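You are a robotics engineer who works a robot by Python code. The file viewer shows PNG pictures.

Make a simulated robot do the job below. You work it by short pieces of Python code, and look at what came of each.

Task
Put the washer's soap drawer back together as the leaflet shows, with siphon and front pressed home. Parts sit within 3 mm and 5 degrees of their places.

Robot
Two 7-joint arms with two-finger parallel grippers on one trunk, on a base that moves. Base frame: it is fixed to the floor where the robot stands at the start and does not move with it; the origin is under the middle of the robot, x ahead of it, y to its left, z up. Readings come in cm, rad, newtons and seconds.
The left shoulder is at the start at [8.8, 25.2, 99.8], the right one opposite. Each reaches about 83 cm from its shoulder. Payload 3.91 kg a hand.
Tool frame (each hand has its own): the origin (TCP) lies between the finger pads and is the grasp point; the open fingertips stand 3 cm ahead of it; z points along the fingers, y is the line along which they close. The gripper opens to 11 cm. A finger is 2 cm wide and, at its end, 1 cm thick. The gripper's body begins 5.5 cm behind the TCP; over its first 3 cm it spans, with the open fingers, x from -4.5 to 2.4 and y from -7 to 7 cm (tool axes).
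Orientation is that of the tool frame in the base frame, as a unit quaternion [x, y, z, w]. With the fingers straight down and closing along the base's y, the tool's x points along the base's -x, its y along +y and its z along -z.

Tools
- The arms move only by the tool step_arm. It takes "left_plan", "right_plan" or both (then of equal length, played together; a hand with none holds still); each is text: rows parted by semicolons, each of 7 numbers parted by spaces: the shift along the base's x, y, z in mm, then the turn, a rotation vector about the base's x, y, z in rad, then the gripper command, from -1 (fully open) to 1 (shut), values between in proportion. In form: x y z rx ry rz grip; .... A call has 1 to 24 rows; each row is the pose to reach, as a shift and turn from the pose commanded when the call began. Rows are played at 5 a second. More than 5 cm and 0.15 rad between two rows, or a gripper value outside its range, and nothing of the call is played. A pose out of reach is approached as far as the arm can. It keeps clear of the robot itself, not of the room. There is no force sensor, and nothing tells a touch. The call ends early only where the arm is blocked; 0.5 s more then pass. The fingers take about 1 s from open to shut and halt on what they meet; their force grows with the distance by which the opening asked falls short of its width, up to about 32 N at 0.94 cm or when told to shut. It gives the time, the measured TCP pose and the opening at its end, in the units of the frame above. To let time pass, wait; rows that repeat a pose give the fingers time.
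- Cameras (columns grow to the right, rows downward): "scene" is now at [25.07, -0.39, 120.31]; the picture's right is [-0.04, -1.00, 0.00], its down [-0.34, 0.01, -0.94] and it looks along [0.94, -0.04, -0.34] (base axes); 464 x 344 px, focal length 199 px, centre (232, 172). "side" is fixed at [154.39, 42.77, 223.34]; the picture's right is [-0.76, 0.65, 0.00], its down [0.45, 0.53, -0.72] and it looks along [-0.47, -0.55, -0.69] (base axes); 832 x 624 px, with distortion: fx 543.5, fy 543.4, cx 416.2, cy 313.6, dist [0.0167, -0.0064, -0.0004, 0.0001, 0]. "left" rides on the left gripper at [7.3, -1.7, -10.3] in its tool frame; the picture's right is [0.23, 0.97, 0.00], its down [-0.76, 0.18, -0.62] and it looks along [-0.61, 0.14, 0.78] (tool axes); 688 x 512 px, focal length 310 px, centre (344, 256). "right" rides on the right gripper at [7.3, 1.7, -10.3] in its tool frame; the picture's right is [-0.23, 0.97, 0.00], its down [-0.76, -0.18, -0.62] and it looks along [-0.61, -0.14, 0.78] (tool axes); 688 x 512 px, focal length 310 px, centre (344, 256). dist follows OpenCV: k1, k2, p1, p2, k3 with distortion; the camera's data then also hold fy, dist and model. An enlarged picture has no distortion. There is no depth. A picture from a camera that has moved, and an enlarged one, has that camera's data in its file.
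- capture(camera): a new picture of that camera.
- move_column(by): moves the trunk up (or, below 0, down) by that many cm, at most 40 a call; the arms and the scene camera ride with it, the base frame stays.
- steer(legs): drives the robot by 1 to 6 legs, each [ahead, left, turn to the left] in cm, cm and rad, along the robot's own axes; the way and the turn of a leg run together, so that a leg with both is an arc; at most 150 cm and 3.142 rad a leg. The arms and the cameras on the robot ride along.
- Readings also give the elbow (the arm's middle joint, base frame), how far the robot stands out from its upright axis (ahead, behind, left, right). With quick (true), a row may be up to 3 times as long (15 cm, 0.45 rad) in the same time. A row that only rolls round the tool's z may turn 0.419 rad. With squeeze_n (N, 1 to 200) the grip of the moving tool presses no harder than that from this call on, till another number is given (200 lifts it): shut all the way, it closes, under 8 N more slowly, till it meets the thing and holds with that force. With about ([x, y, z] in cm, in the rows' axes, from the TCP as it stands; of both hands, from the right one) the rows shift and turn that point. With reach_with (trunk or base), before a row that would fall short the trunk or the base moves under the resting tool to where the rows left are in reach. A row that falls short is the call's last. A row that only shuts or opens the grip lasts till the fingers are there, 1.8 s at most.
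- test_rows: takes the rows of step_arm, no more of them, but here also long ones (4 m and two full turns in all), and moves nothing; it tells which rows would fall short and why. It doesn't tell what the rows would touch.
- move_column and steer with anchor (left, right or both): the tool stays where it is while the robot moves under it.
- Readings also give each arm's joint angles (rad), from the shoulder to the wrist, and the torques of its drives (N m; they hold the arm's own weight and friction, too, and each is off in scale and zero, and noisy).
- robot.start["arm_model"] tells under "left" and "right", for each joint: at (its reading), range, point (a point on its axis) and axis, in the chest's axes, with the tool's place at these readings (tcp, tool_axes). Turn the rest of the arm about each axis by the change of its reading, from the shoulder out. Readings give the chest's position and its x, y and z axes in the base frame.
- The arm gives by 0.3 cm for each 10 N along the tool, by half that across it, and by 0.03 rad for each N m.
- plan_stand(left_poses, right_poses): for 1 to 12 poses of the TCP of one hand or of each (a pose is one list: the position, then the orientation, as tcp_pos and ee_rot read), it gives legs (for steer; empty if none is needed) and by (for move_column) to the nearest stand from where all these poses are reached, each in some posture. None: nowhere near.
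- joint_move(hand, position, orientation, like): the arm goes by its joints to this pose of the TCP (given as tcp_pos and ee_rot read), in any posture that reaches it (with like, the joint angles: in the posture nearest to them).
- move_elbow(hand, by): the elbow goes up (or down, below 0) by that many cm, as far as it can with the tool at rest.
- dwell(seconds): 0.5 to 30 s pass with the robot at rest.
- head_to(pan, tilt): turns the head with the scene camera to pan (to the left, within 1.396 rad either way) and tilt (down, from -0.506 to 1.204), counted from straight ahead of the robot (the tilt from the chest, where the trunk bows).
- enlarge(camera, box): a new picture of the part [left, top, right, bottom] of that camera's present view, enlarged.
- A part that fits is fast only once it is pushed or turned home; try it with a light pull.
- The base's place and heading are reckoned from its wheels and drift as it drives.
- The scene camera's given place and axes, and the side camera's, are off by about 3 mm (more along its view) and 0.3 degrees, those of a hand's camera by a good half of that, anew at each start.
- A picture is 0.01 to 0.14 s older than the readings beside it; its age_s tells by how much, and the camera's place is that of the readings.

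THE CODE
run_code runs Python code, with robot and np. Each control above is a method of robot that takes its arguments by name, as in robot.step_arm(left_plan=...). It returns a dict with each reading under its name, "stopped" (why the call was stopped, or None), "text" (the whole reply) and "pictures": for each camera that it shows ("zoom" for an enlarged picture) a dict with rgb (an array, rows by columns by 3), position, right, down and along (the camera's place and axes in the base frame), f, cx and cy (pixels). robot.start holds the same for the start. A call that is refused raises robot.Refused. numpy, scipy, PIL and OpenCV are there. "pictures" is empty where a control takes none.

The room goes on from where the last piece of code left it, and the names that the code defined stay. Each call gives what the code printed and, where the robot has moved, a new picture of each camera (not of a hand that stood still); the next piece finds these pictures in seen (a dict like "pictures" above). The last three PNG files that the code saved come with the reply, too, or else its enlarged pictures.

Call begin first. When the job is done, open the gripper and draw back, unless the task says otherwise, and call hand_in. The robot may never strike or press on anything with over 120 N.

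Request:
begin()

```text
The code runs in /workdir/runs/start0.
time_s: 0.0
left_tcp_pos: [36.14, 6.08, 110.84]
left_ee_rot: [0.001, 1.0, -0.001, 0.0]
left_grip_width: 11.02
left_joint angles: [2.649, 0.321, -1.107, 1.785, 2.18, -2.011, 1.71]
left_joint torques: [19.5, 1.15, 7.88, -3.03, -0.08, 0.16, -0.04]
left_elbow: [37.38, 33.29, 115.17]
right_tcp_pos: [34.4, -26.12, 109.27]
right_ee_rot: [0.001, 1.0, -0.001, 0.001]
right_grip_width: 10.98
right_joint angles: [2.878, 0.986, -1.379, 2.054, -0.822, 2.011, -1.859]
right_joint torques: [10.05, -4.35, 4.74, -4.7, 0.12, 0.06, 0.17]
right_elbow: [24.89, -51.03, 113.38]
trunk travel left (down, up): [-25.7, 25.7]
robot x, y, heading: [0.24, -0.04, -0.007]
stands out: [44.6, 32.1, 40.0, 58.3]
chest position: [7.15, -0.03, 101.04]
chest axes: [[0.8107, 0.0, -0.5855], [0.0, 1.0, 0.0], [0.5855, 0.0, 0.8107]]
head pan, tilt: [-0.042, 0.351]
at 0 s; pictures: scene, right, left, side
```

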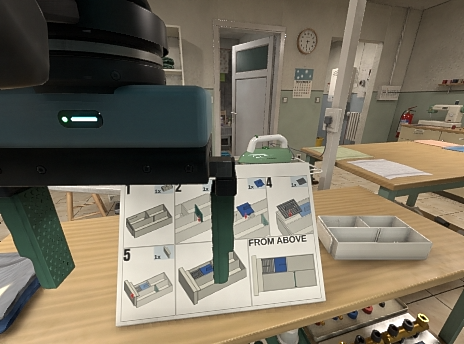

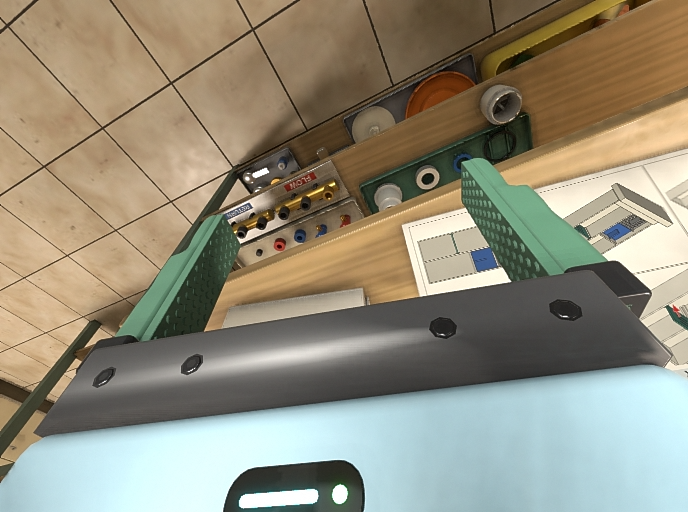

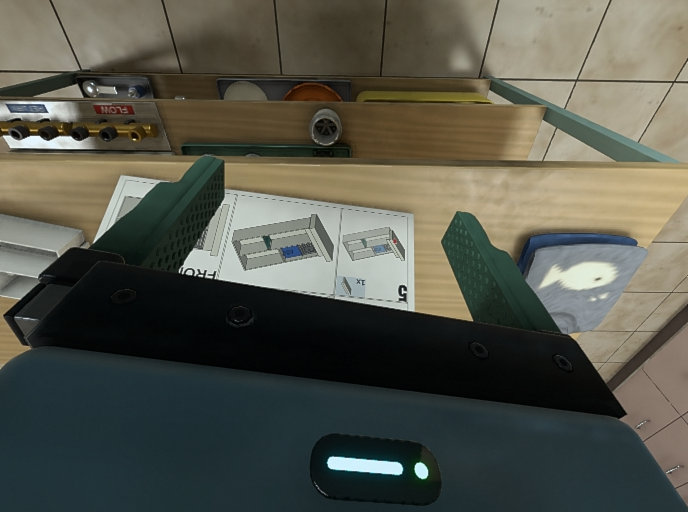

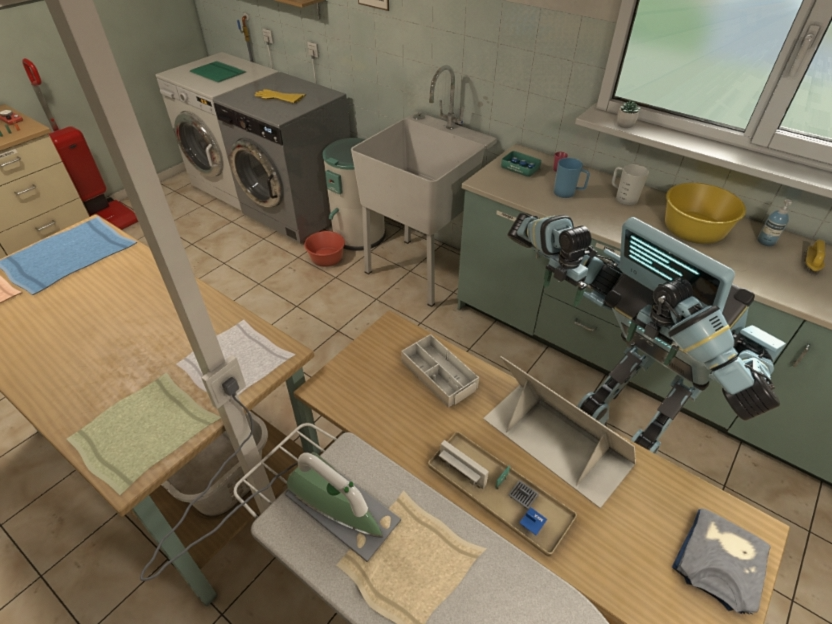

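```python
from PIL import Image
import json
def save(p,name):
    Image.fromarray(np.asarray(p['rgb']).astype(np.uint8)).save(name)
print({k:v for k,v in robot.start.items() if k not in('pictures',)})
r=robot.enlarge(camera='side',box=[390,320,650,570]); save(r['pictures']['zoom'],'a.png')
r=robot.enlarge(camera='scene',box=[110,170,330,335]); save(r['pictures']['zoom'],'b.png')
r=robot.enlarge(camera='side',box=[425,425,585,560]); save(r['pictures']['zoom'],'c.png')
print({k:v for k,v in r['pictures']['zoom'].items() if k!='rgb'})
```

```text
{'stopped': None, 'text': 'time_s: 0.0\nleft_tcp_pos: [36.14, 6.08, 110.84]\nleft_ee_rot: [0.001, 1.0, -0.001, 0.0]\nleft_grip_width: 11.02\nleft_joint angles: [2.649, 0.321, -1.107, 1.785, 2.18, -2.011, 1.71]\nleft_joint torques: [19.5, 1.15, 7.88, -3.03, -0.08, 0.16, -0.04]\nleft_elbow: [37.38, 33.29, 115.17]\nright_tcp_pos: [34.4, -26.12, 109.27]\nright_ee_rot: [0.001, 1.0, -0.001, 0.001]\nright_grip_width: 10.98\nright_joint angles: [2.878, 0.986, -1.379, 2.054, -0.822, 2.011, -1.859]\nright_joint torques: [10.05, -4.35, 4.74, -4.7, 0.12, 0.06, 0.17]\nright_elbow: [24.89, -51.03, 113.38]\ntrunk travel left (down, up): [-25.7, 25.7]\nrobot x, y, heading: [0.24, -0.04, -0.007]\nstands out: [44.6, 32.1, 40.0, 58.3]\nchest position: [7.15, -0.03, 101.04]\nchest axes: [[0.8107, 0.0, -0.5855], [0.0, 1.0, 0.0], [0.5855, 0.0, 0.8107]]\nhead pan, tilt: [-0.042, 0.351]', 'time_s': 0.0, 'left_tcp_pos': [36.14, 6.08, 110.84], 'left_ee_rot': [0.001, 1.0, -0.001, 0.0], 'left_grip_width': 11.02, 'left_joint angles': [2.649, 0.321, -1.107, 1.785, 2.18, -2.011, 1.71], 'left_joint torques': [19.5, 1.15, 7.88, -3.03, -0.08, 0.16, -0.04], 'left_elbow': [37.38, 33.29, 115.17], 'right_tcp_pos': [34.4, -26.12, 109.27], 'right_ee_rot': [0.001, 1.0, -0.001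, 0.001], 'right_grip_width': 10.98, 'right_joint angles': [2.878, 0.986, -1.379, 2.054, -0.822, 2.011, -1.859], 'right_joint torques': [10.05, -4.35, 4.74, -4.7, 0.12, 0.06, 0.17], 'right_elbow': [24.89, -51.03, 113.38], 'trunk travel left (down, up)': [-25.7, 25.7], 'robot x, y, heading': [0.24, -0.04, -0.007], 'stands out': [44.6, 32.1, 40.0, 58.3], 'chest position': [7.15, -0.03, 101.04], 'chest axes': [[0.8107, 0.0, -0.5855], [0.0, 1.0, 0.0], [0.5855, 0.0, 0.8107]], 'head pan, tilt': [-0.042, 0.351], 'arm_model': {'left': {'at': [2.64976, 0.32166, -1.10654, 1.786, 2.17992, -2.00992, 1.71007], 'range': [[-1.15192, 2.96706], [-0.40143, 2.56563], [-2.56563, 2.56563], [0.03491, 2.51327], [-2.86234, 2.86234], [-2.00713, 2.00713], [-3.00197, 3.00197]], 'point': [[2.0, 18.2, 0.0], [2.0, 25.2, 0.0], [6.47, 28.36, 8.35], [16.13, 33.18, 29.21], [13.82, 24.75, 34.63], [6.5, 6.03, 40.3], [9.72, 6.03, 35.84]], 'axis': [[0.0, -1.0, 0.0], [-0.8815, 0.0, 0.4723], [-0.448, -0.3162, -0.8362], [0.855, -0.4248, -0.2975], [0.3508, 0.8962, -0.2715], [-0.8025, 0.1383, -0.5805], [-0.586, 0.0005, 0.8103]], 'slides': [False, False, False, False, False, False, False], 'tcp': [17.63, 6.02, 24.9], 'tool_axes': [[-0.8103, -0.0005, -0.586], [-0.0002, 1.0, -0.0007], [0.586, -0.0005, -0.8103]]}, 'right': {'at': [2.87822, 0.98559, -1.37951, 2.05408, -0.8217, 2.00992, -1.85825], 'range': [[-1.15192, 2.96706], [-0.40143, 2.56563], [-2.56563, 2.56563], [0.03491, 2.51327], [-2.86234, 2.86234], [-2.00713, 2.00713], [-3.00197, 3.00197]], 'point': [[2.0, -18.2, 0.0], [2.0, -25.2, 0.0], [3.44, -33.52, 5.32], [6.87, -51.32, 20.27], [6.9, -44.25, 27.73], [6.05, -26.12, 38.08], [9.27, -26.12, 33.62]], 'axis': [[0.0, -1.0, 0.0], [0.9655, 0.0, -0.2604], [0.1438, -0.8336, 0.5333], [-0.9892, -0.1051, 0.1025], [-0.0408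, 0.8676, 0.4956], [-0.7768, 0.2844, -0.5618], [0.5861, 0.0003, -0.8103]], 'slides': [False, False, False, False, False, False, False], 'tcp': [17.18, -26.12, 22.69], 'tool_axes': [[-0.8103, 0.001, -0.5861], [0.0006, 1.0, 0.0009], [0.5861, 0.0003, -0.8103]]}}}
{'position': array([154.39,  42.77, 223.34]), 'right': array([-0.7634,  0.646 ,  0.    ]), 'down': array([ 0.4481,  0.5296, -0.7203]), 'along': array([-0.4653, -0.5498, -0.6937]), 'f': 2532.5, 'cx': 3.2, 'cy': -518.3, 'age_s': 0.03}
at 0 s; pictures: a.png, b.png, c.png
```

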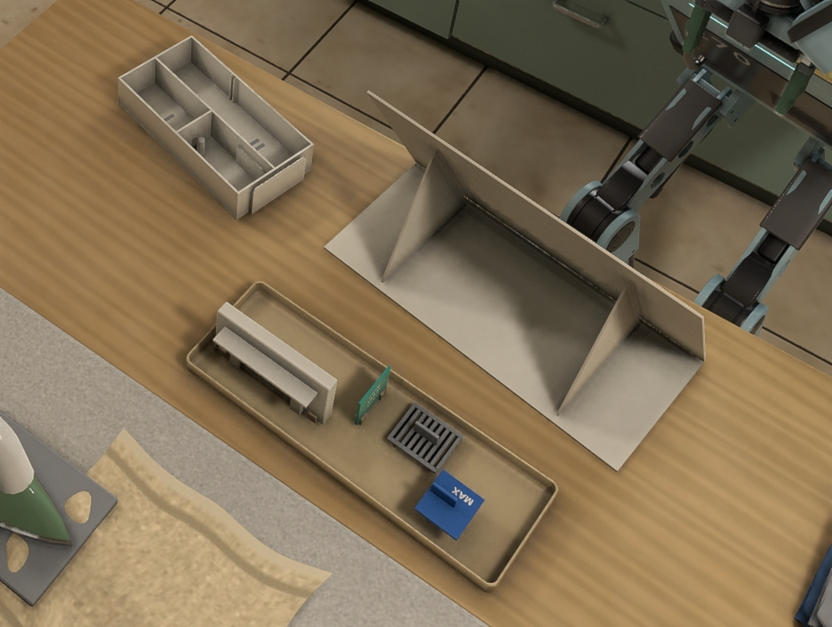

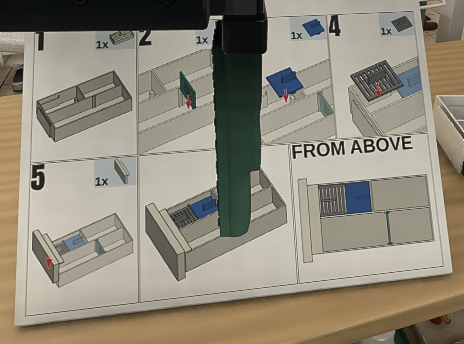

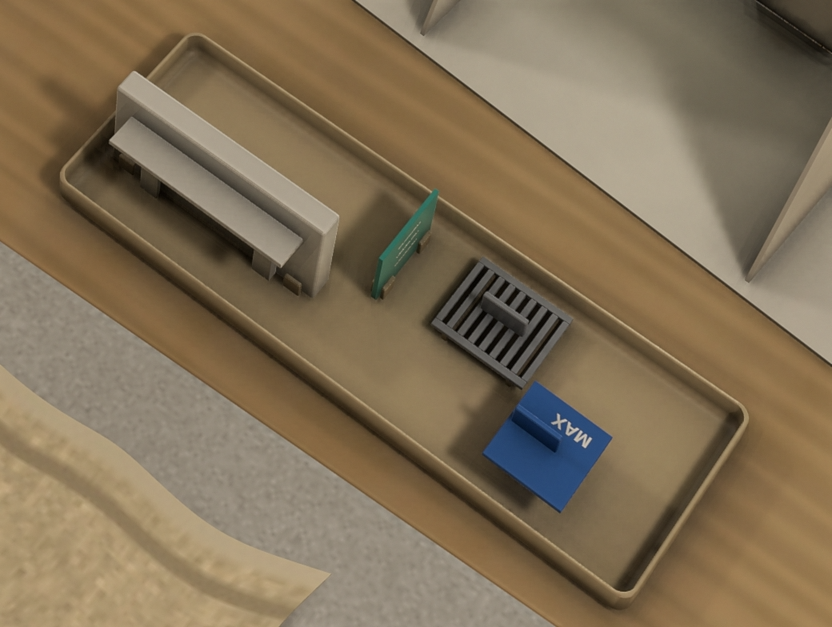

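```python
import time, cv2
from scipy.spatial.transform import Rotation as R
S={'last':robot.start}
def show(r,keys=('tcp_pos','ee_rot','grip_width')):
    print('stopped',r.get('stopped'),'t',r.get('time_s'))
    for h in ('left','right'):
        print(' ',h,[r.get(h+'_'+k) for k in keys])
rows=';'.join(f'0 {40*i} 0 0 0 0 -1' for i in range(1,7))
print(robot.test_rows(left_plan=rows)['text'])
r=robot.step_arm(left_plan=rows); print(r['text'])
r=robot.head_to(pan=-0.04,tilt=0.6)
r=robot.capture(camera='scene'); save(r['pictures']['scene'],'a.png')
```

```text
left hand would fall short: row 2, 3, 4, 5, 6 (row 2: the arm would meet the robot's body; short by 2.4 cm and 0.0 rad; another posture of the arm reaches the last pose; with reach_with the robot looks for a place from which the rows are in reach)
time_s: 0.9
left_tcp_pos: [35.85, 12.37, 110.66]
left_ee_rot: [0.001, 1.0, -0.001, 0.0]
left_grip_width: 11.02
left_joint angles: [2.67, 0.524, -1.133, 1.895, 2.241, -2.011, 1.623]
left_joint torques: [19.87, 0.45, 7.16, -3.92, 0.01, 0.08, 0.02]
left_elbow: [34.94, 39.55, 114.86]
left hand out of reach, approached as far as the arm can: row 2 (row 2: the arm would meet the robot's body; short by 1.5 cm and 0.0 rad)
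right_tcp_pos: [34.36, -26.27, 109.3]
right_ee_rot: [0.001, 1.0, 0.0, 0.001]
right_grip_width: 10.98
right_joint angles: [2.876, 0.986, -1.381, 2.058, -0.824, 2.007, -1.859]
right_joint torques: [9.84, -4.16, 4.79, -4.56, 0.16, 0.11, 0.18]
right_elbow: [24.71, -51.44, 113.55]
left joints allow a turn about the tool's z of: [0.0, -1.571]
trunk travel left (down, up): [-25.7, 25.7]
robot x, y, heading: [0.24, -0.05, -0.007]
stands out: [43.2, 32.0, 46.6, 58.4]
chest position: [7.14, -0.03, 101.1]
chest axes: [[0.8112, 0.0002, -0.5848], [0.0001, 1.0, 0.0006], [0.5848, -0.0005, 0.8112]]
head pan, tilt: [-0.042, 0.351]
at 2 s; pictures: scene, left, side, a.png
```

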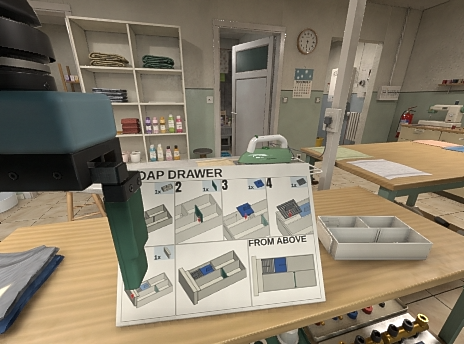

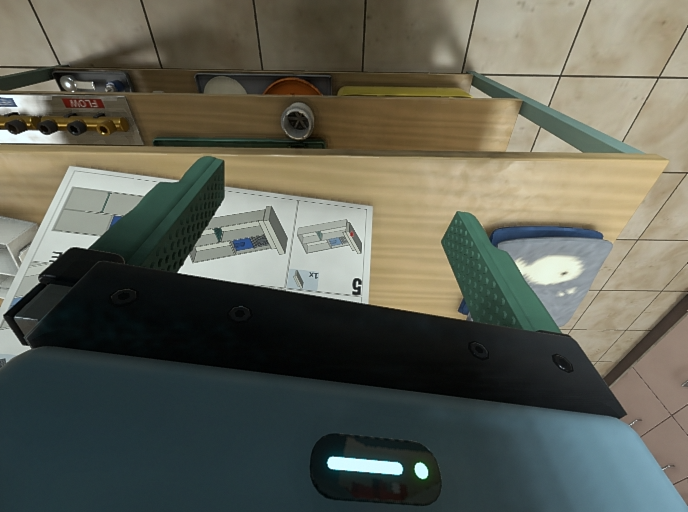

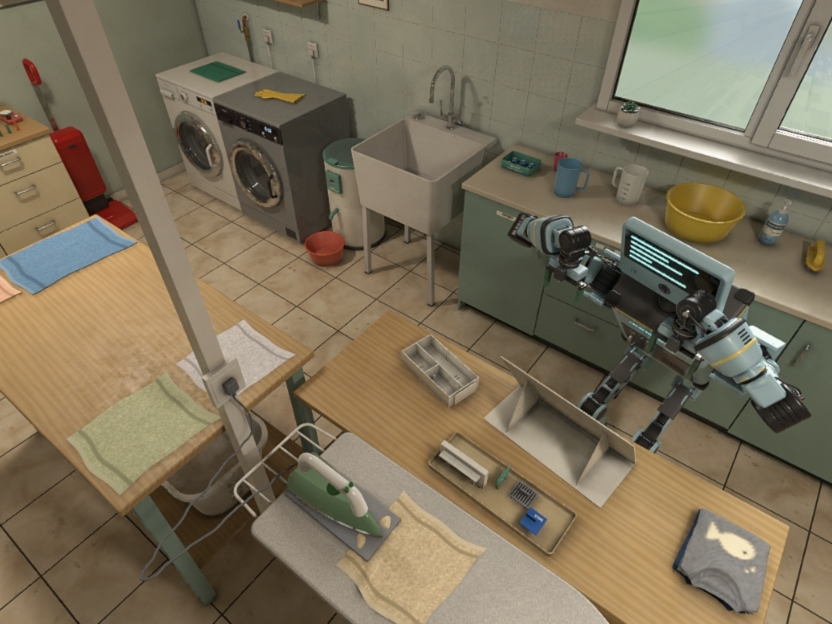

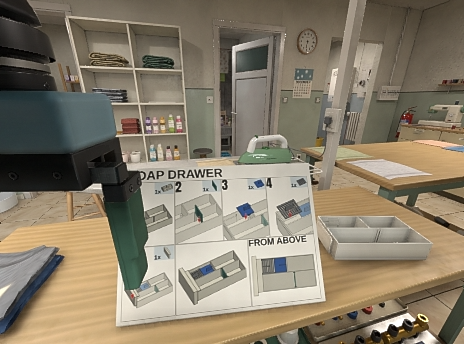

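```python
print(r['text'])
print({k:v for k,v in r['pictures']['scene'].items() if k!='rgb'})
def zoom(cam,box,name=None):
    r=robot.enlarge(camera=cam,box=[int(b) for b in box]); p=r['pictures']['zoom']
    if name: save(p,name)
    return p
zoom('scene',[168,175,248,245],'a.png')
zoom('scene',[235,172,315,242],'b.png')
zoom('scene',[240,232,330,302],'c.png')
```

```text
taken
{'position': array([ 25.04,  -0.39, 120.42]), 'right': array([-0.0424, -0.9991,  0.    ]), 'down': array([-0.3426,  0.0145, -0.9394]), 'along': array([ 0.9385, -0.0398, -0.3429]), 'f': 198.7, 'cx': 232.0, 'cy': 172.0, 'age_s': 0.032}
at 2 s; pictures: a.png, b.png, c.png
```

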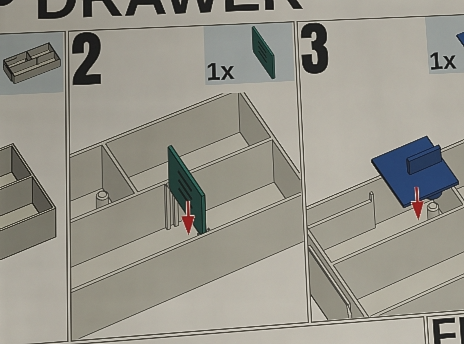

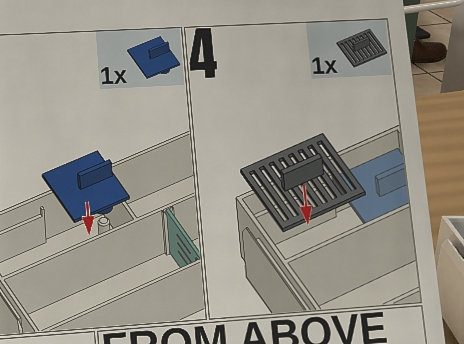

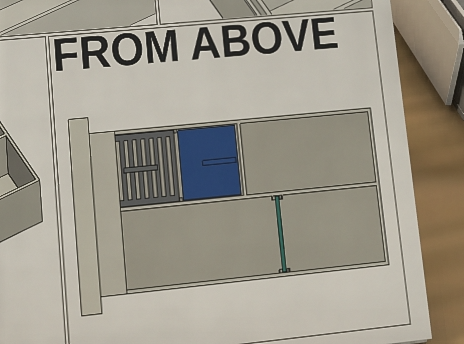

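```python
r=robot.head_to(pan=-0.04,tilt=0.5); print(r['text'])
def big(cam,box,name,s=2):
    p=zoom(cam,box)
    im=Image.fromarray(p['rgb'].astype(np.uint8)); im=im.resize((im.width*s,im.height*s),Image.LANCZOS); im.save(name); return p
big('scene',[172,188,225,230],'a.png')
big('scene',[222,190,275,232],'b.png')
big('scene',[172,245,250,305],'c.png')
```

```text
time_s: 2.9
left_tcp_pos: [35.93, 12.52, 110.72]
left_ee_rot: [0.001, 1.0, -0.001, 0.0]
left_grip_width: 11.02
left_joint angles: [2.67, 0.524, -1.133, 1.895, 2.241, -2.012, 1.623]
left_joint torques: [18.54, 0.21, 7.44, -3.88, -0.04, 0.18, -0.03]
left_elbow: [34.94, 39.55, 114.86]
right_tcp_pos: [34.35, -26.08, 109.3]
right_ee_rot: [0.001, 1.0, -0.001, 0.001]
right_grip_width: 10.98
right_joint angles: [2.876, 0.986, -1.381, 2.056, -0.824, 2.007, -1.859]
right_joint torques: [10.0, -4.58, 4.93, -4.53, 0.14, 0.06, 0.2]
right_elbow: [24.6, -51.37, 113.59]
trunk travel left (down, up): [-25.7, 25.7]
robot x, y, heading: [0.24, -0.04, -0.007]
stands out: [43.2, 32.1, 46.7, 58.3]
chest position: [7.24, -0.09, 101.01]
chest axes: [[0.8113, 0.0, -0.5847], [0.0, 1.0, 0.0], [0.5847, 0.0, 0.8113]]
head pan, tilt: [-0.042, 0.351]
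cut short: leg 1
at 3 s; pictures: scene, side, a.png, b.png, c.png
```

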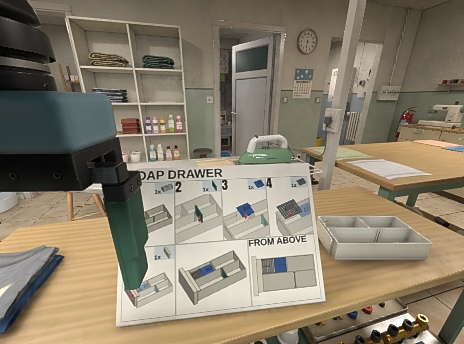

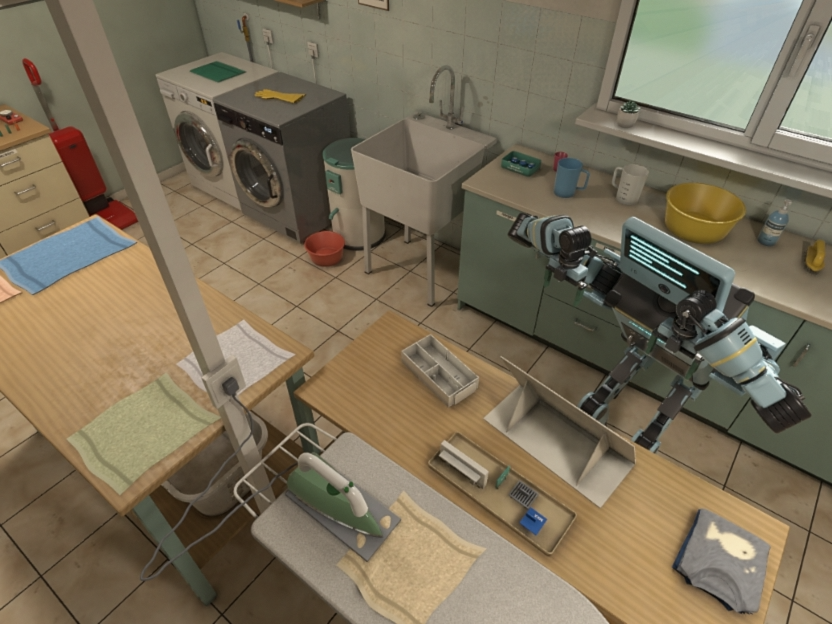

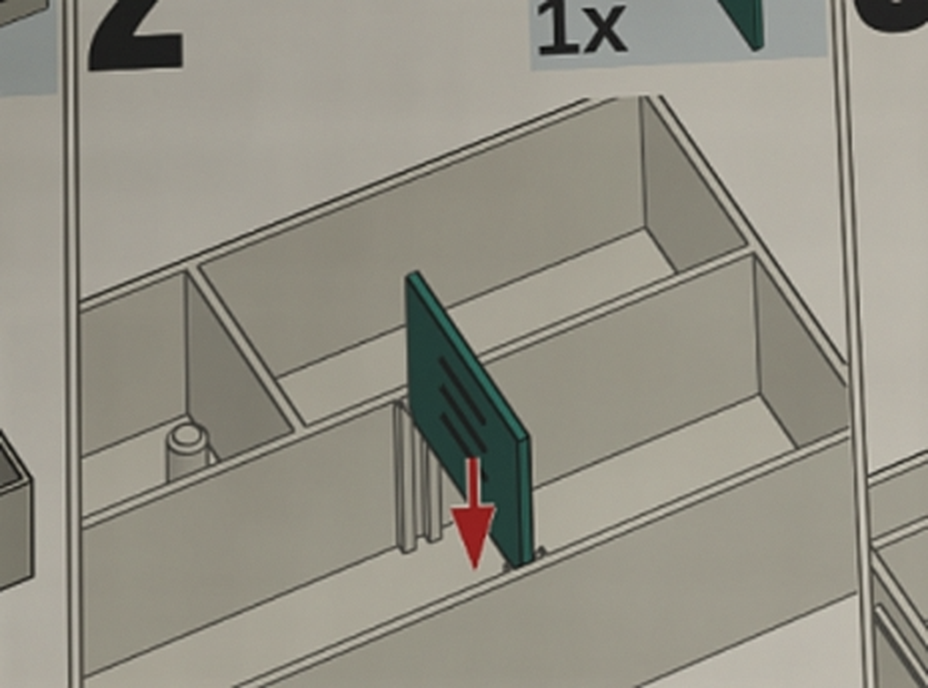

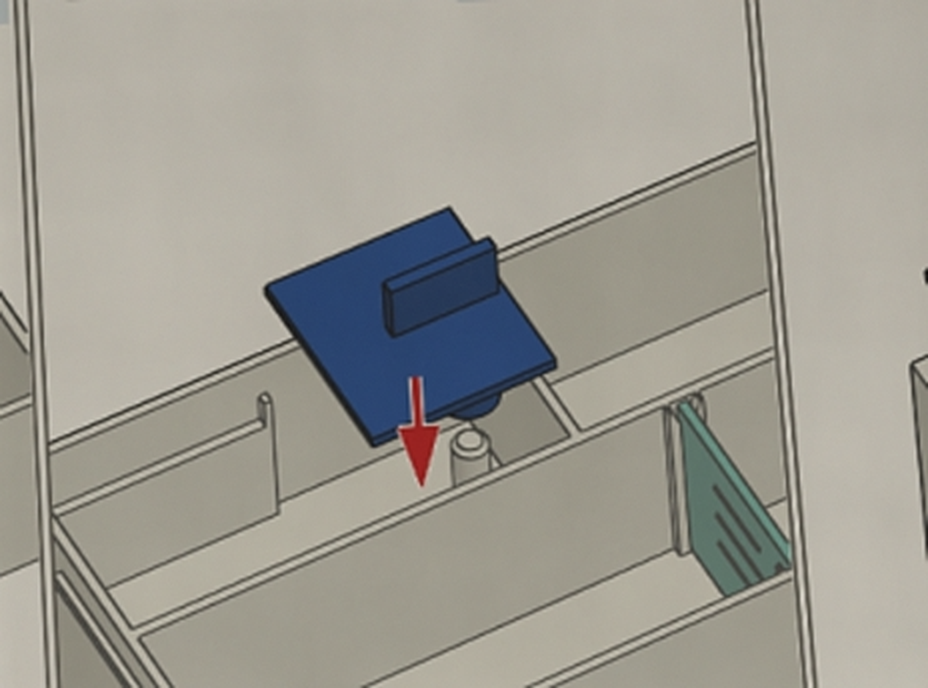

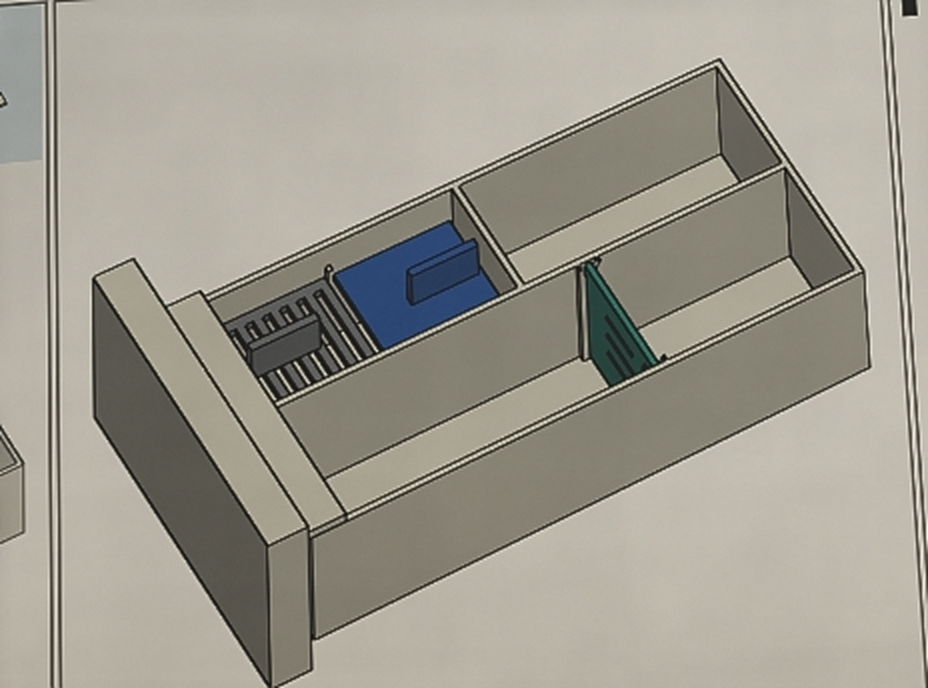

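```python
def ray(p,u,v):
    x=(u-p['cx'])/p['f']; y=(v-p['cy'])/p.get('fy',p['f'])
    if p.get('dist') is not None and np.any(p['dist']):
        K=np.array([[p['f'],0,p['cx']],[0,p.get('fy',p['f']),p['cy']],[0,0,1]])
        x,y=cv2.undistortPoints(np.array([[[u,v]]],float),K,np.array(p['dist'],float))[0,0]
    d=np.array(p['along'])+x*np.array(p['right'])+y*np.array(p['down'])
    return np.array(p['position'],float),d/np.linalg.norm(d)
def onz(p,u,v,z):
    o,d=ray(p,u,v); return o+d*(z-o[2])/d[2]
def tri(obs):
    A=np.zeros((3,3));b=np.zeros(3);rs=[]
    for p,u,v in obs:
        o,d=ray(p,u,v);M=np.eye(3)-np.outer(d,d);A+=M;b+=M@o;rs.append((o,M))
    X=np.linalg.solve(A,b)
    return X,[round(float(np.linalg.norm(M@(X-o))),3) for o,M in rs]
def proj(p,X):
    d=np.asarray(X,float)-np.array(p['position']);z=d@np.array(p['along'])
    return np.stack([p['cx']+p['f']*(d@np.array(p['right']))/z,p['cy']+p.get('fy',p['f'])*(d@np.array(p['down']))/z],-1)
def scaled(p,s):
    q=dict(p); q['rgb']=cv2.resize(p['rgb'].astype(np.uint8),None,fx=s,fy=s,interpolation=cv2.INTER_CUBIC)
    q['f']=p['f']*s;q['cx']=p['cx']*s;q['cy']=p['cy']*s
    return q
np.set_printoptions(precision=2,suppress=True,linewidth=150)
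A=scaled(zoom('scene',[310,190,440,286]),2); save(A,'a.png')
B=zoom('side',[375,318,510,419]); save(B,'b.png')
big('scene',[268,185,321,227],'c.png')
```

```text
at 3 s; pictures: a.png, b.png, c.png
```

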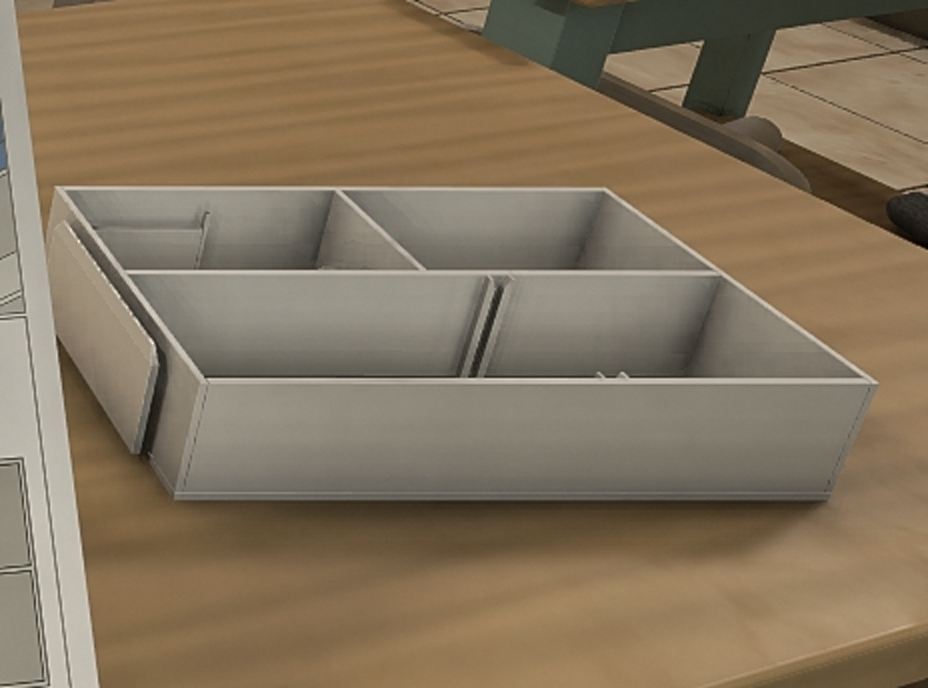

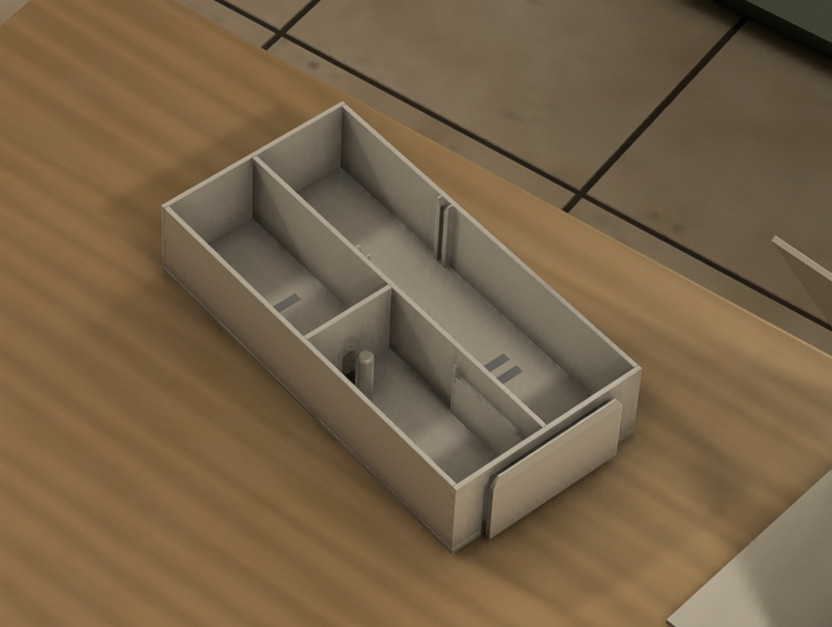

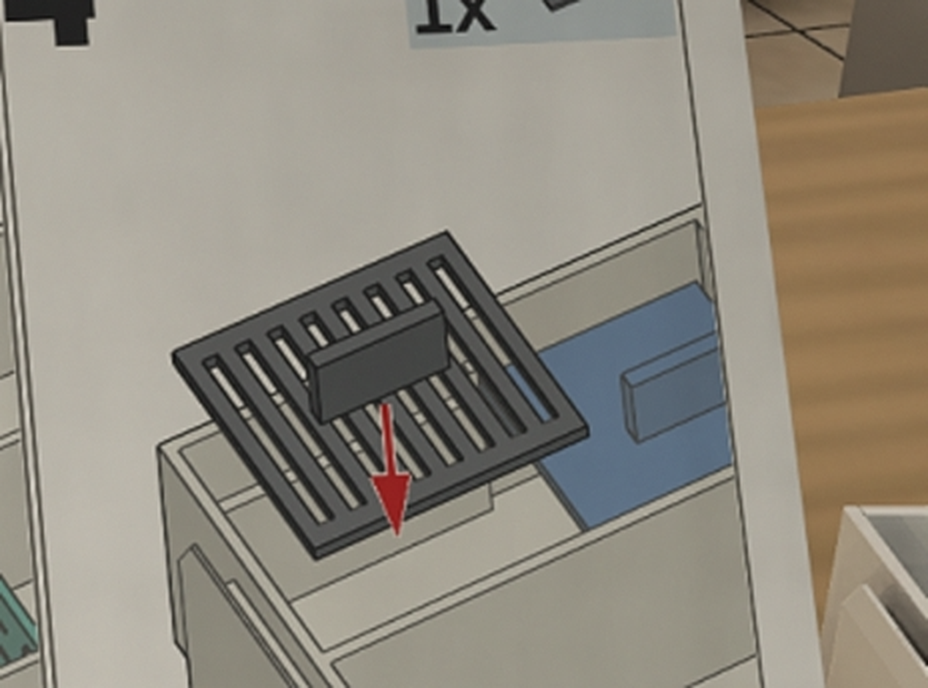

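```python
pairs={'far-front top':((55,187),(456,489)),'far-back top':((606,188),(163,206)),'near-back top':((878,383),(343,102)),'near-front top':((205,379),(641,368)),'near-front bot':((175,499),(633,434))}
for k,(a,b) in pairs.items():
    print(k,*tri([(A,*a),(B,*b)]))
sc=seen['scene'];sd=seen['side']
print('leaflet top right',tri([(sc,309,162),(sd,501,356)]))
C=zoom('side',[390,320,650,570])
zt=85
for n,(u,v) in dict(tray1=(258,282),tray2=(187,358),tray3=(490,590),tray4=(558,485),st1=(325,247),st2=(620,470),st3=(705,360),grid=(425,437),siph=(450,505),div=(372,405),front=(270,380)).items():
    print(n,[onz(C,u,v,z)[:2] for z in (80,85)])
```

```text
far-front top [ 78.7  -30.44  85.56] [0.36, 0.36]
far-back top [ 77.83 -55.33  85.39] [0.352, 0.352]
near-back top [ 64.99 -54.88  85.36] [0.386, 0.386]
near-front top [ 65.86 -30.04  85.63] [0.266, 0.266]
near-front bot [ 65.88 -29.96  80.1 ] [0.3, 0.3]
leaflet top right (array([ 68.98, -20.52, 106.66]), [0.136, 0.136])
tray1 [array([ 82.84, -22.25]), array([ 85.34, -19.99])]
tray2 [array([ 96.44, -19.99]), array([ 98.46, -17.8 ])]
tray3 [array([90.26, 20.54]), array([92.49, 21.32])]
tray4 [array([75.72, 17.98]), array([78.47, 18.84])]
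st1 [array([ 72.85, -20.58]), array([ 75.69, -18.37])]
st2 [array([69.1 , 21.32]), array([72.08, 22.06])]
st3 [array([50.15, 19.53]), array([53.78, 20.34])]
grid [array([82.59,  4.79]), array([85.09,  6.12])]
siph [array([86.47, 11.84]), array([88.84, 12.92])]
div [array([84.25, -1.77]), array([86.7 , -0.21])]
front [array([ 90.97, -11.61]), array([93.19, -9.71])]
at 3 s; pictures: 021_zoom.png
```

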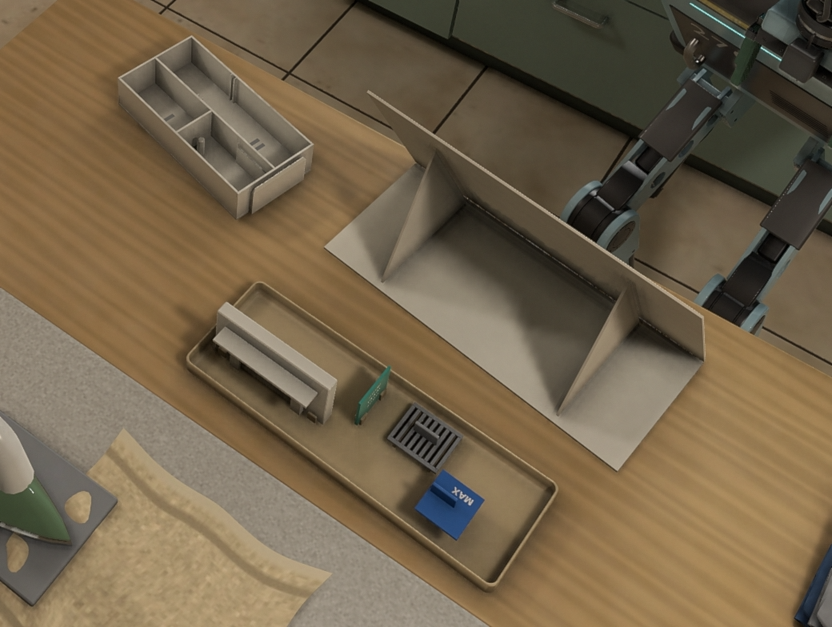

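```python
for n,(u,v) in dict(t1=(388,312),t2=(297,395),t3=(789,527),t4=(758,622)).items(): print(n,onz(sd,u,v,80))
for n,(u,v) in dict(l_topL=(636,444)).items(): print(n,onz(sd,u,v,106.7))
for n,(u,v) in dict(ib1=(347,433),ib2=(252,525),ib3=(600,612),iron=(305,460)).items(): print(n,onz(sd,u,v,88),onz(sd,u,v,100))
print('leaf bottom',onz(sc,117,325,80),onz(sc,326,301,80))
dn=[0,1,0,0]
for P in ([84,-2,84],[87,12,84],[72,-40,86]):
    print(P,robot.plan_stand(right_poses=[P+dn])['text'],'|',robot.plan_stand(left_poses=[P+dn])['text'])
print(robot.plan_stand(right_poses=[[84,-2,84]+dn,[87,12,84]+dn,[72,-40,86]+dn,[84,-2,115]+dn])['text'])
zoom('side',[540,190,832,470],'a.png')
```

```text
t1 [ 65.89 -78.45  80.  ]
t2 [113.09 -66.69  80.  ]
t3 [35.23 56.95 80.  ]
t4 [64.55 62.5  80.  ]
l_topL [ 64.72  20.86 106.7 ]
ib1 [111.53 -39.16  88.  ] [115.33 -31.9  100.  ]
ib2 [145.82 -32.19  88.  ] [146.58 -25.54 100.  ]
ib3 [94.98 37.39 88.  ] [100.25  37.87 100.  ]
iron [125.6  -39.47  88.  ] [128.15 -32.18 100.  ]
leaf bottom [51.54 20.44 80.  ] [ 54.56 -21.73  80.  ]
[84, -2, 84] legs: [[15.0, 0.0, 0.0], [0.0, 0.0, 0.524]]
by: 0.0 | legs: [[15.0, -7.5, 0.0], [0.0, 0.0, -0.524]]
by: 0.0
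[87, 12, 84] legs: [[15.0, 0.0, 0.0], [0.0, 0.0, 1.047]]
by: 0.0 | legs: [[15.0, 0.0, 0.0], [0.0, 0.0, -0.524]]
by: -10.0
[72, -40, 86] legs: [[15.0, 0.0, 0.0]]
by: 0.0 | legs: [[22.5, -37.5, 0.0]]
by: 0.0
legs: [[15.0, 0.0, 0.0], [0.0, 0.0, 1.047]]
by: 10.0
at 3 s; pictures: scene, side, a.png
```

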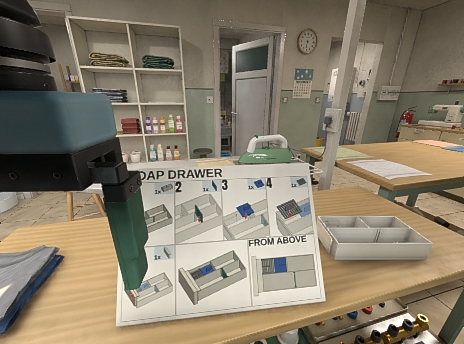

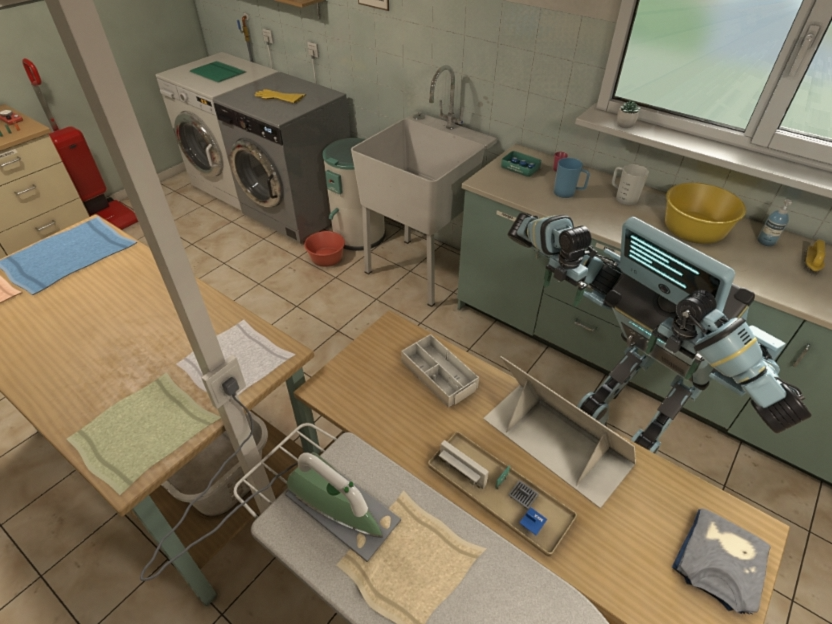

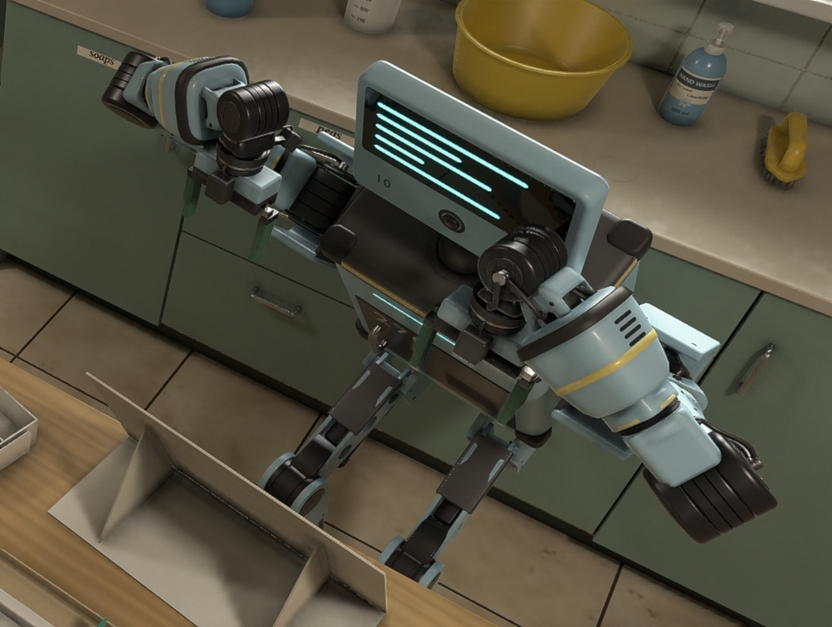

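```python
r=robot.move_column(by=12); print(r['text'])
r=robot.move_column(by=13); print(r['text'])
```

```text
time_s: 4.9
left_tcp_pos: [36.18, 12.5, 122.75]
left_ee_rot: [0.0, 1.0, 0.0, -0.001]
left_grip_width: 11.02
left_joint angles: [2.585, 0.524, -1.199, 1.817, 2.218, -2.011, 1.531]
left_joint torques: [19.55, -0.01, 8.0, -3.56, -0.11, 0.09, -0.09]
left_elbow: [32.75, 39.22, 127.15]
right_tcp_pos: [34.55, -26.14, 121.26]
right_ee_rot: [0.001, 1.0, -0.001, 0.0]
right_grip_width: 10.98
right_joint angles: [2.765, 0.96, -1.428, 1.99, -0.86, 2.009, -1.915]
right_joint torques: [11.12, -5.0, 5.36, -4.69, 0.25, 0.16, 0.19]
right_elbow: [23.18, -50.86, 125.62]
trunk travel left (down, up): [-37.7, 13.7]
robot x, y, heading: [0.24, -0.04, -0.007]
stands out: [41.9, 29.8, 46.5, 57.7]
chest position: [5.13, 0.02, 112.33]
chest axes: [[0.8766, 0.0, -0.4812], [0.0, 1.0, 0.0001], [0.4812, -0.0001, 0.8766]]
head pan, tilt: [-0.042, 0.351]
time_s: 7.1
left_tcp_pos: [36.36, 12.56, 135.54]
left_ee_rot: [0.001, 1.0, 0.0, -0.004]
left_grip_width: 11.02
left_joint angles: [2.204, 0.494, -1.283, 1.662, 2.091, -2.011, 1.349]
left_joint torques: [21.52, 0.24, 8.62, -2.13, 0.12, 0.09, 0.05]
left_elbow: [28.13, 38.58, 140.49]
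right_tcp_pos: [34.64, -26.23, 134.14]
right_ee_rot: [0.001, 1.0, 0.001, -0.003]
right_grip_width: 10.98
right_joint angles: [2.313, 0.89, -1.44, 1.838, -1.011, 2.012, -2.035]
right_joint torques: [13.26, -3.49, 6.27, -3.2, 0.22, 0.15, 0.19]
right_elbow: [20.19, -49.39, 138.7]
trunk travel left (down, up): [-50.7, 0.7]
robot x, y, heading: [0.24, -0.04, -0.007]
stands out: [40.9, 28.0, 45.7, 56.2]
chest position: [-0.84, 0.08, 125.71]
chest axes: [[0.9879, 0.0, -0.1553], [0.0, 1.0, 0.0], [0.1553, 0.0, 0.9879]]
head pan, tilt: [-0.042, 0.351]
at 7 s; pictures: scene, right, left, side
```

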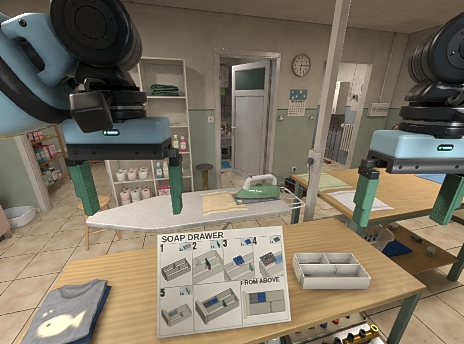

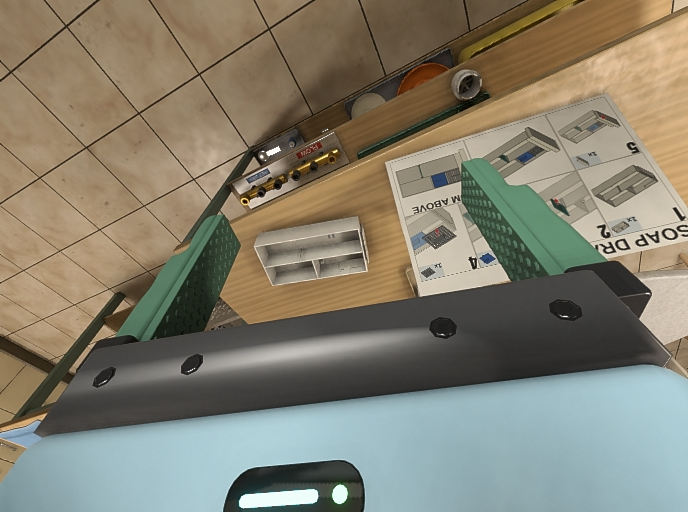

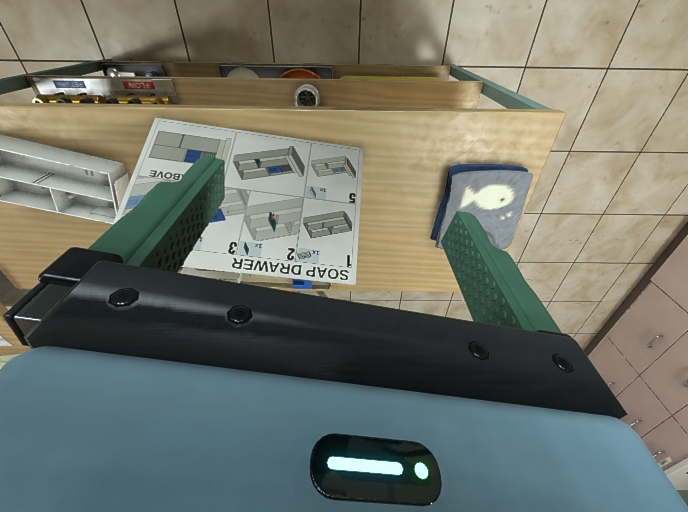

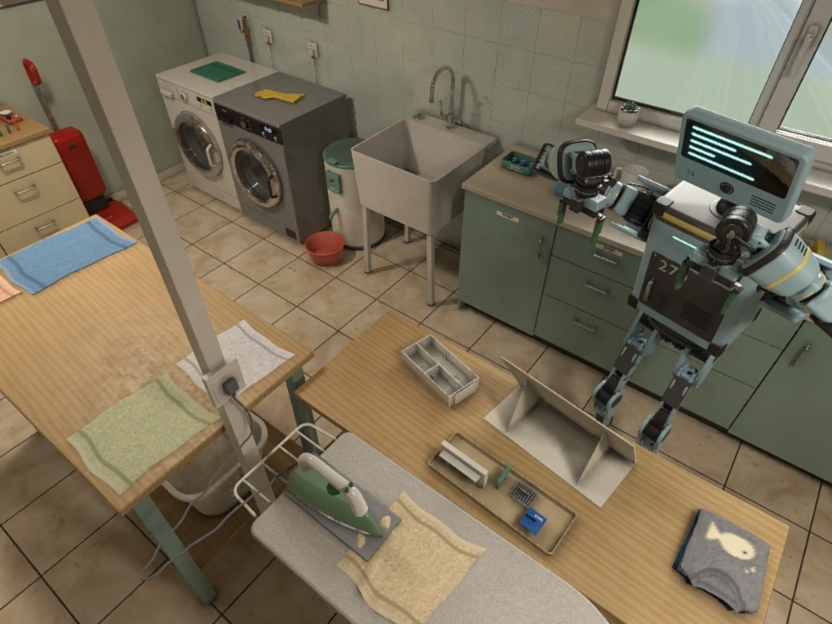

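```python
big('scene',[155,285,205,335],'a.png')
big('scene',[152,228,295,338],'b.png')
zoom('side',[540,260,780,480],'c.png')
```

```text
at 7 s; pictures: a.png, b.png, c.png
```

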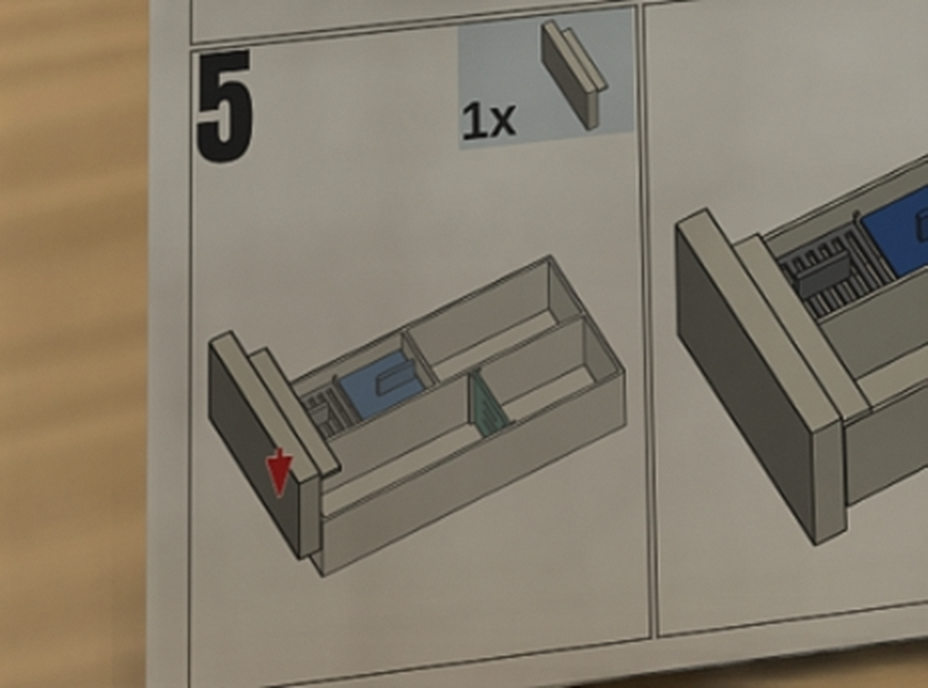

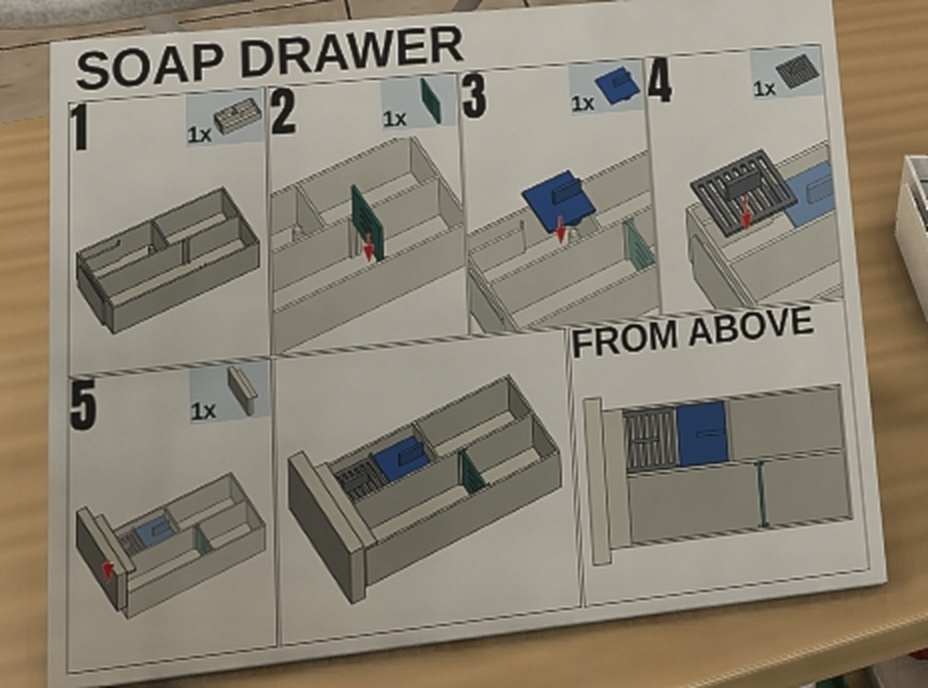

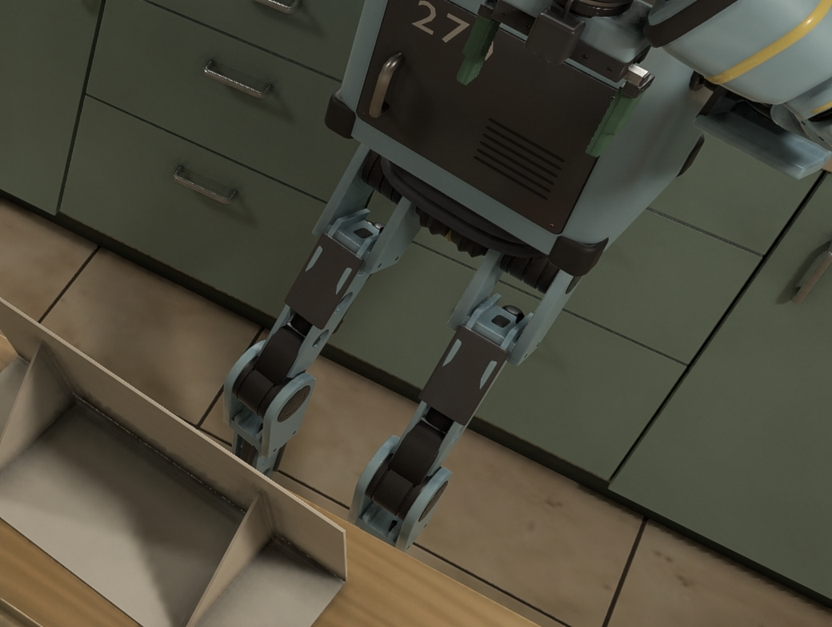

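```python
AM=robot.start['arm_model']
def fk_chest(h,q):
    m=AM[h];Rm=np.eye(3);t=np.zeros(3);pts=[]
    for i in range(7):
        p=np.array(m['point'][i]);a=np.array(m['axis'][i],float);a/=np.linalg.norm(a)
        pts.append(Rm@p+t)
        Ri=R.from_rotvec(a*(q[i]-m['at'][i])).as_matrix()
        t=t+Rm@(p-Ri@p);Rm=Rm@Ri
    return np.array(pts),Rm@np.array(m['tcp'])+t,Rm@np.array(m['tool_axes']).T
def fk(h,q,cp,cR):
    pts,t,Rm=fk_chest(h,q); return pts@cR.T+cp,cR@t+cp,cR@Rm
def chest(r): return np.array(r['chest position']),np.array(r['chest axes']).T
for h in('left','right'):
    pts,t,Rm=fk(h,r[h+'_joint angles'],*chest(r));print(pts,t,R.from_matrix(Rm).as_quat(),r[h+'_tcp_pos'],r[h+'_elbow'])
sd=seen['side']
def ony(p,u,v,y):
    o,d=ray(p,u,v);return o+d*(y-o[1])/d[1]
for y0 in (10,11,12,13,14):
    print(y0,ony(sd,608,393,-y0),ony(sd,655,427,y0),'|',ony(sd,595,405,-y0),ony(sd,648,437,y0))
print(ony(sd,633,303,-17),ony(sd,717,349,17))
rs=seen['right'];ls=seen['left']
print('table edge',[onz(ls,u,v,80) for u,v in((565,112),(300,108),(30,105))])
```

```text
[[  1.14  18.28 125.4 ]
 [  1.14  25.28 125.4 ]
 [  8.94  30.02 129.44]
 [ 27.98  38.53 140.24]
 [ 32.37  31.03 145.73]
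 [ 36.58  12.57 154.55]
 [ 36.53  12.58 149.05]] [ 36.43  12.61 135.55] [ 0.  1.  0. -0.] [36.36, 12.56, 135.54] [28.13, 38.58, 140.49]
[[  1.14 -18.12 125.4 ]
 [  1.14 -25.12 125.4 ]
 [  6.37 -32.88 128.87]
 [ 20.29 -49.11 138.6 ]
 [ 26.31 -42.93 144.19]
 [ 34.89 -26.07 153.05]
 [ 34.86 -26.07 147.55]] [ 34.78 -26.09 134.05] [ 0.  1. -0. -0.] [34.64, -26.23, 134.14] [20.19, -49.39, 138.7]
10 [ 10.42 -10.    51.37] [ 6.76 10.   47.02] | [ 18.51 -10.    50.56] [ 9.19 10.   42.59]
11 [  7.69 -11.    48.11] [11.27 11.   52.4 ] | [ 15.93 -11.    47.29] [13.62 11.   48.11]
12 [  4.96 -12.    44.86] [15.77 12.   57.78] | [ 13.36 -12.    44.01] [18.05 12.   53.63]
13 [  2.23 -13.    41.6 ] [20.28 13.   63.16] | [ 10.78 -13.    40.74] [22.48 13.   59.14]
14 [ -0.5  -14.    38.34] [24.78 14.   68.54] | [  8.21 -14.    37.46] [26.91 14.   64.66]
[  1.01 -17.    89.28] [ 15.98  17.   103.71]
table edge [array([34.35, 57.16, 80.  ]), array([45.54,  5.81, 80.  ]), array([ 56.97, -45.69,  80.  ])]
at 7 s; pictures: none, as the robot has not moved
```

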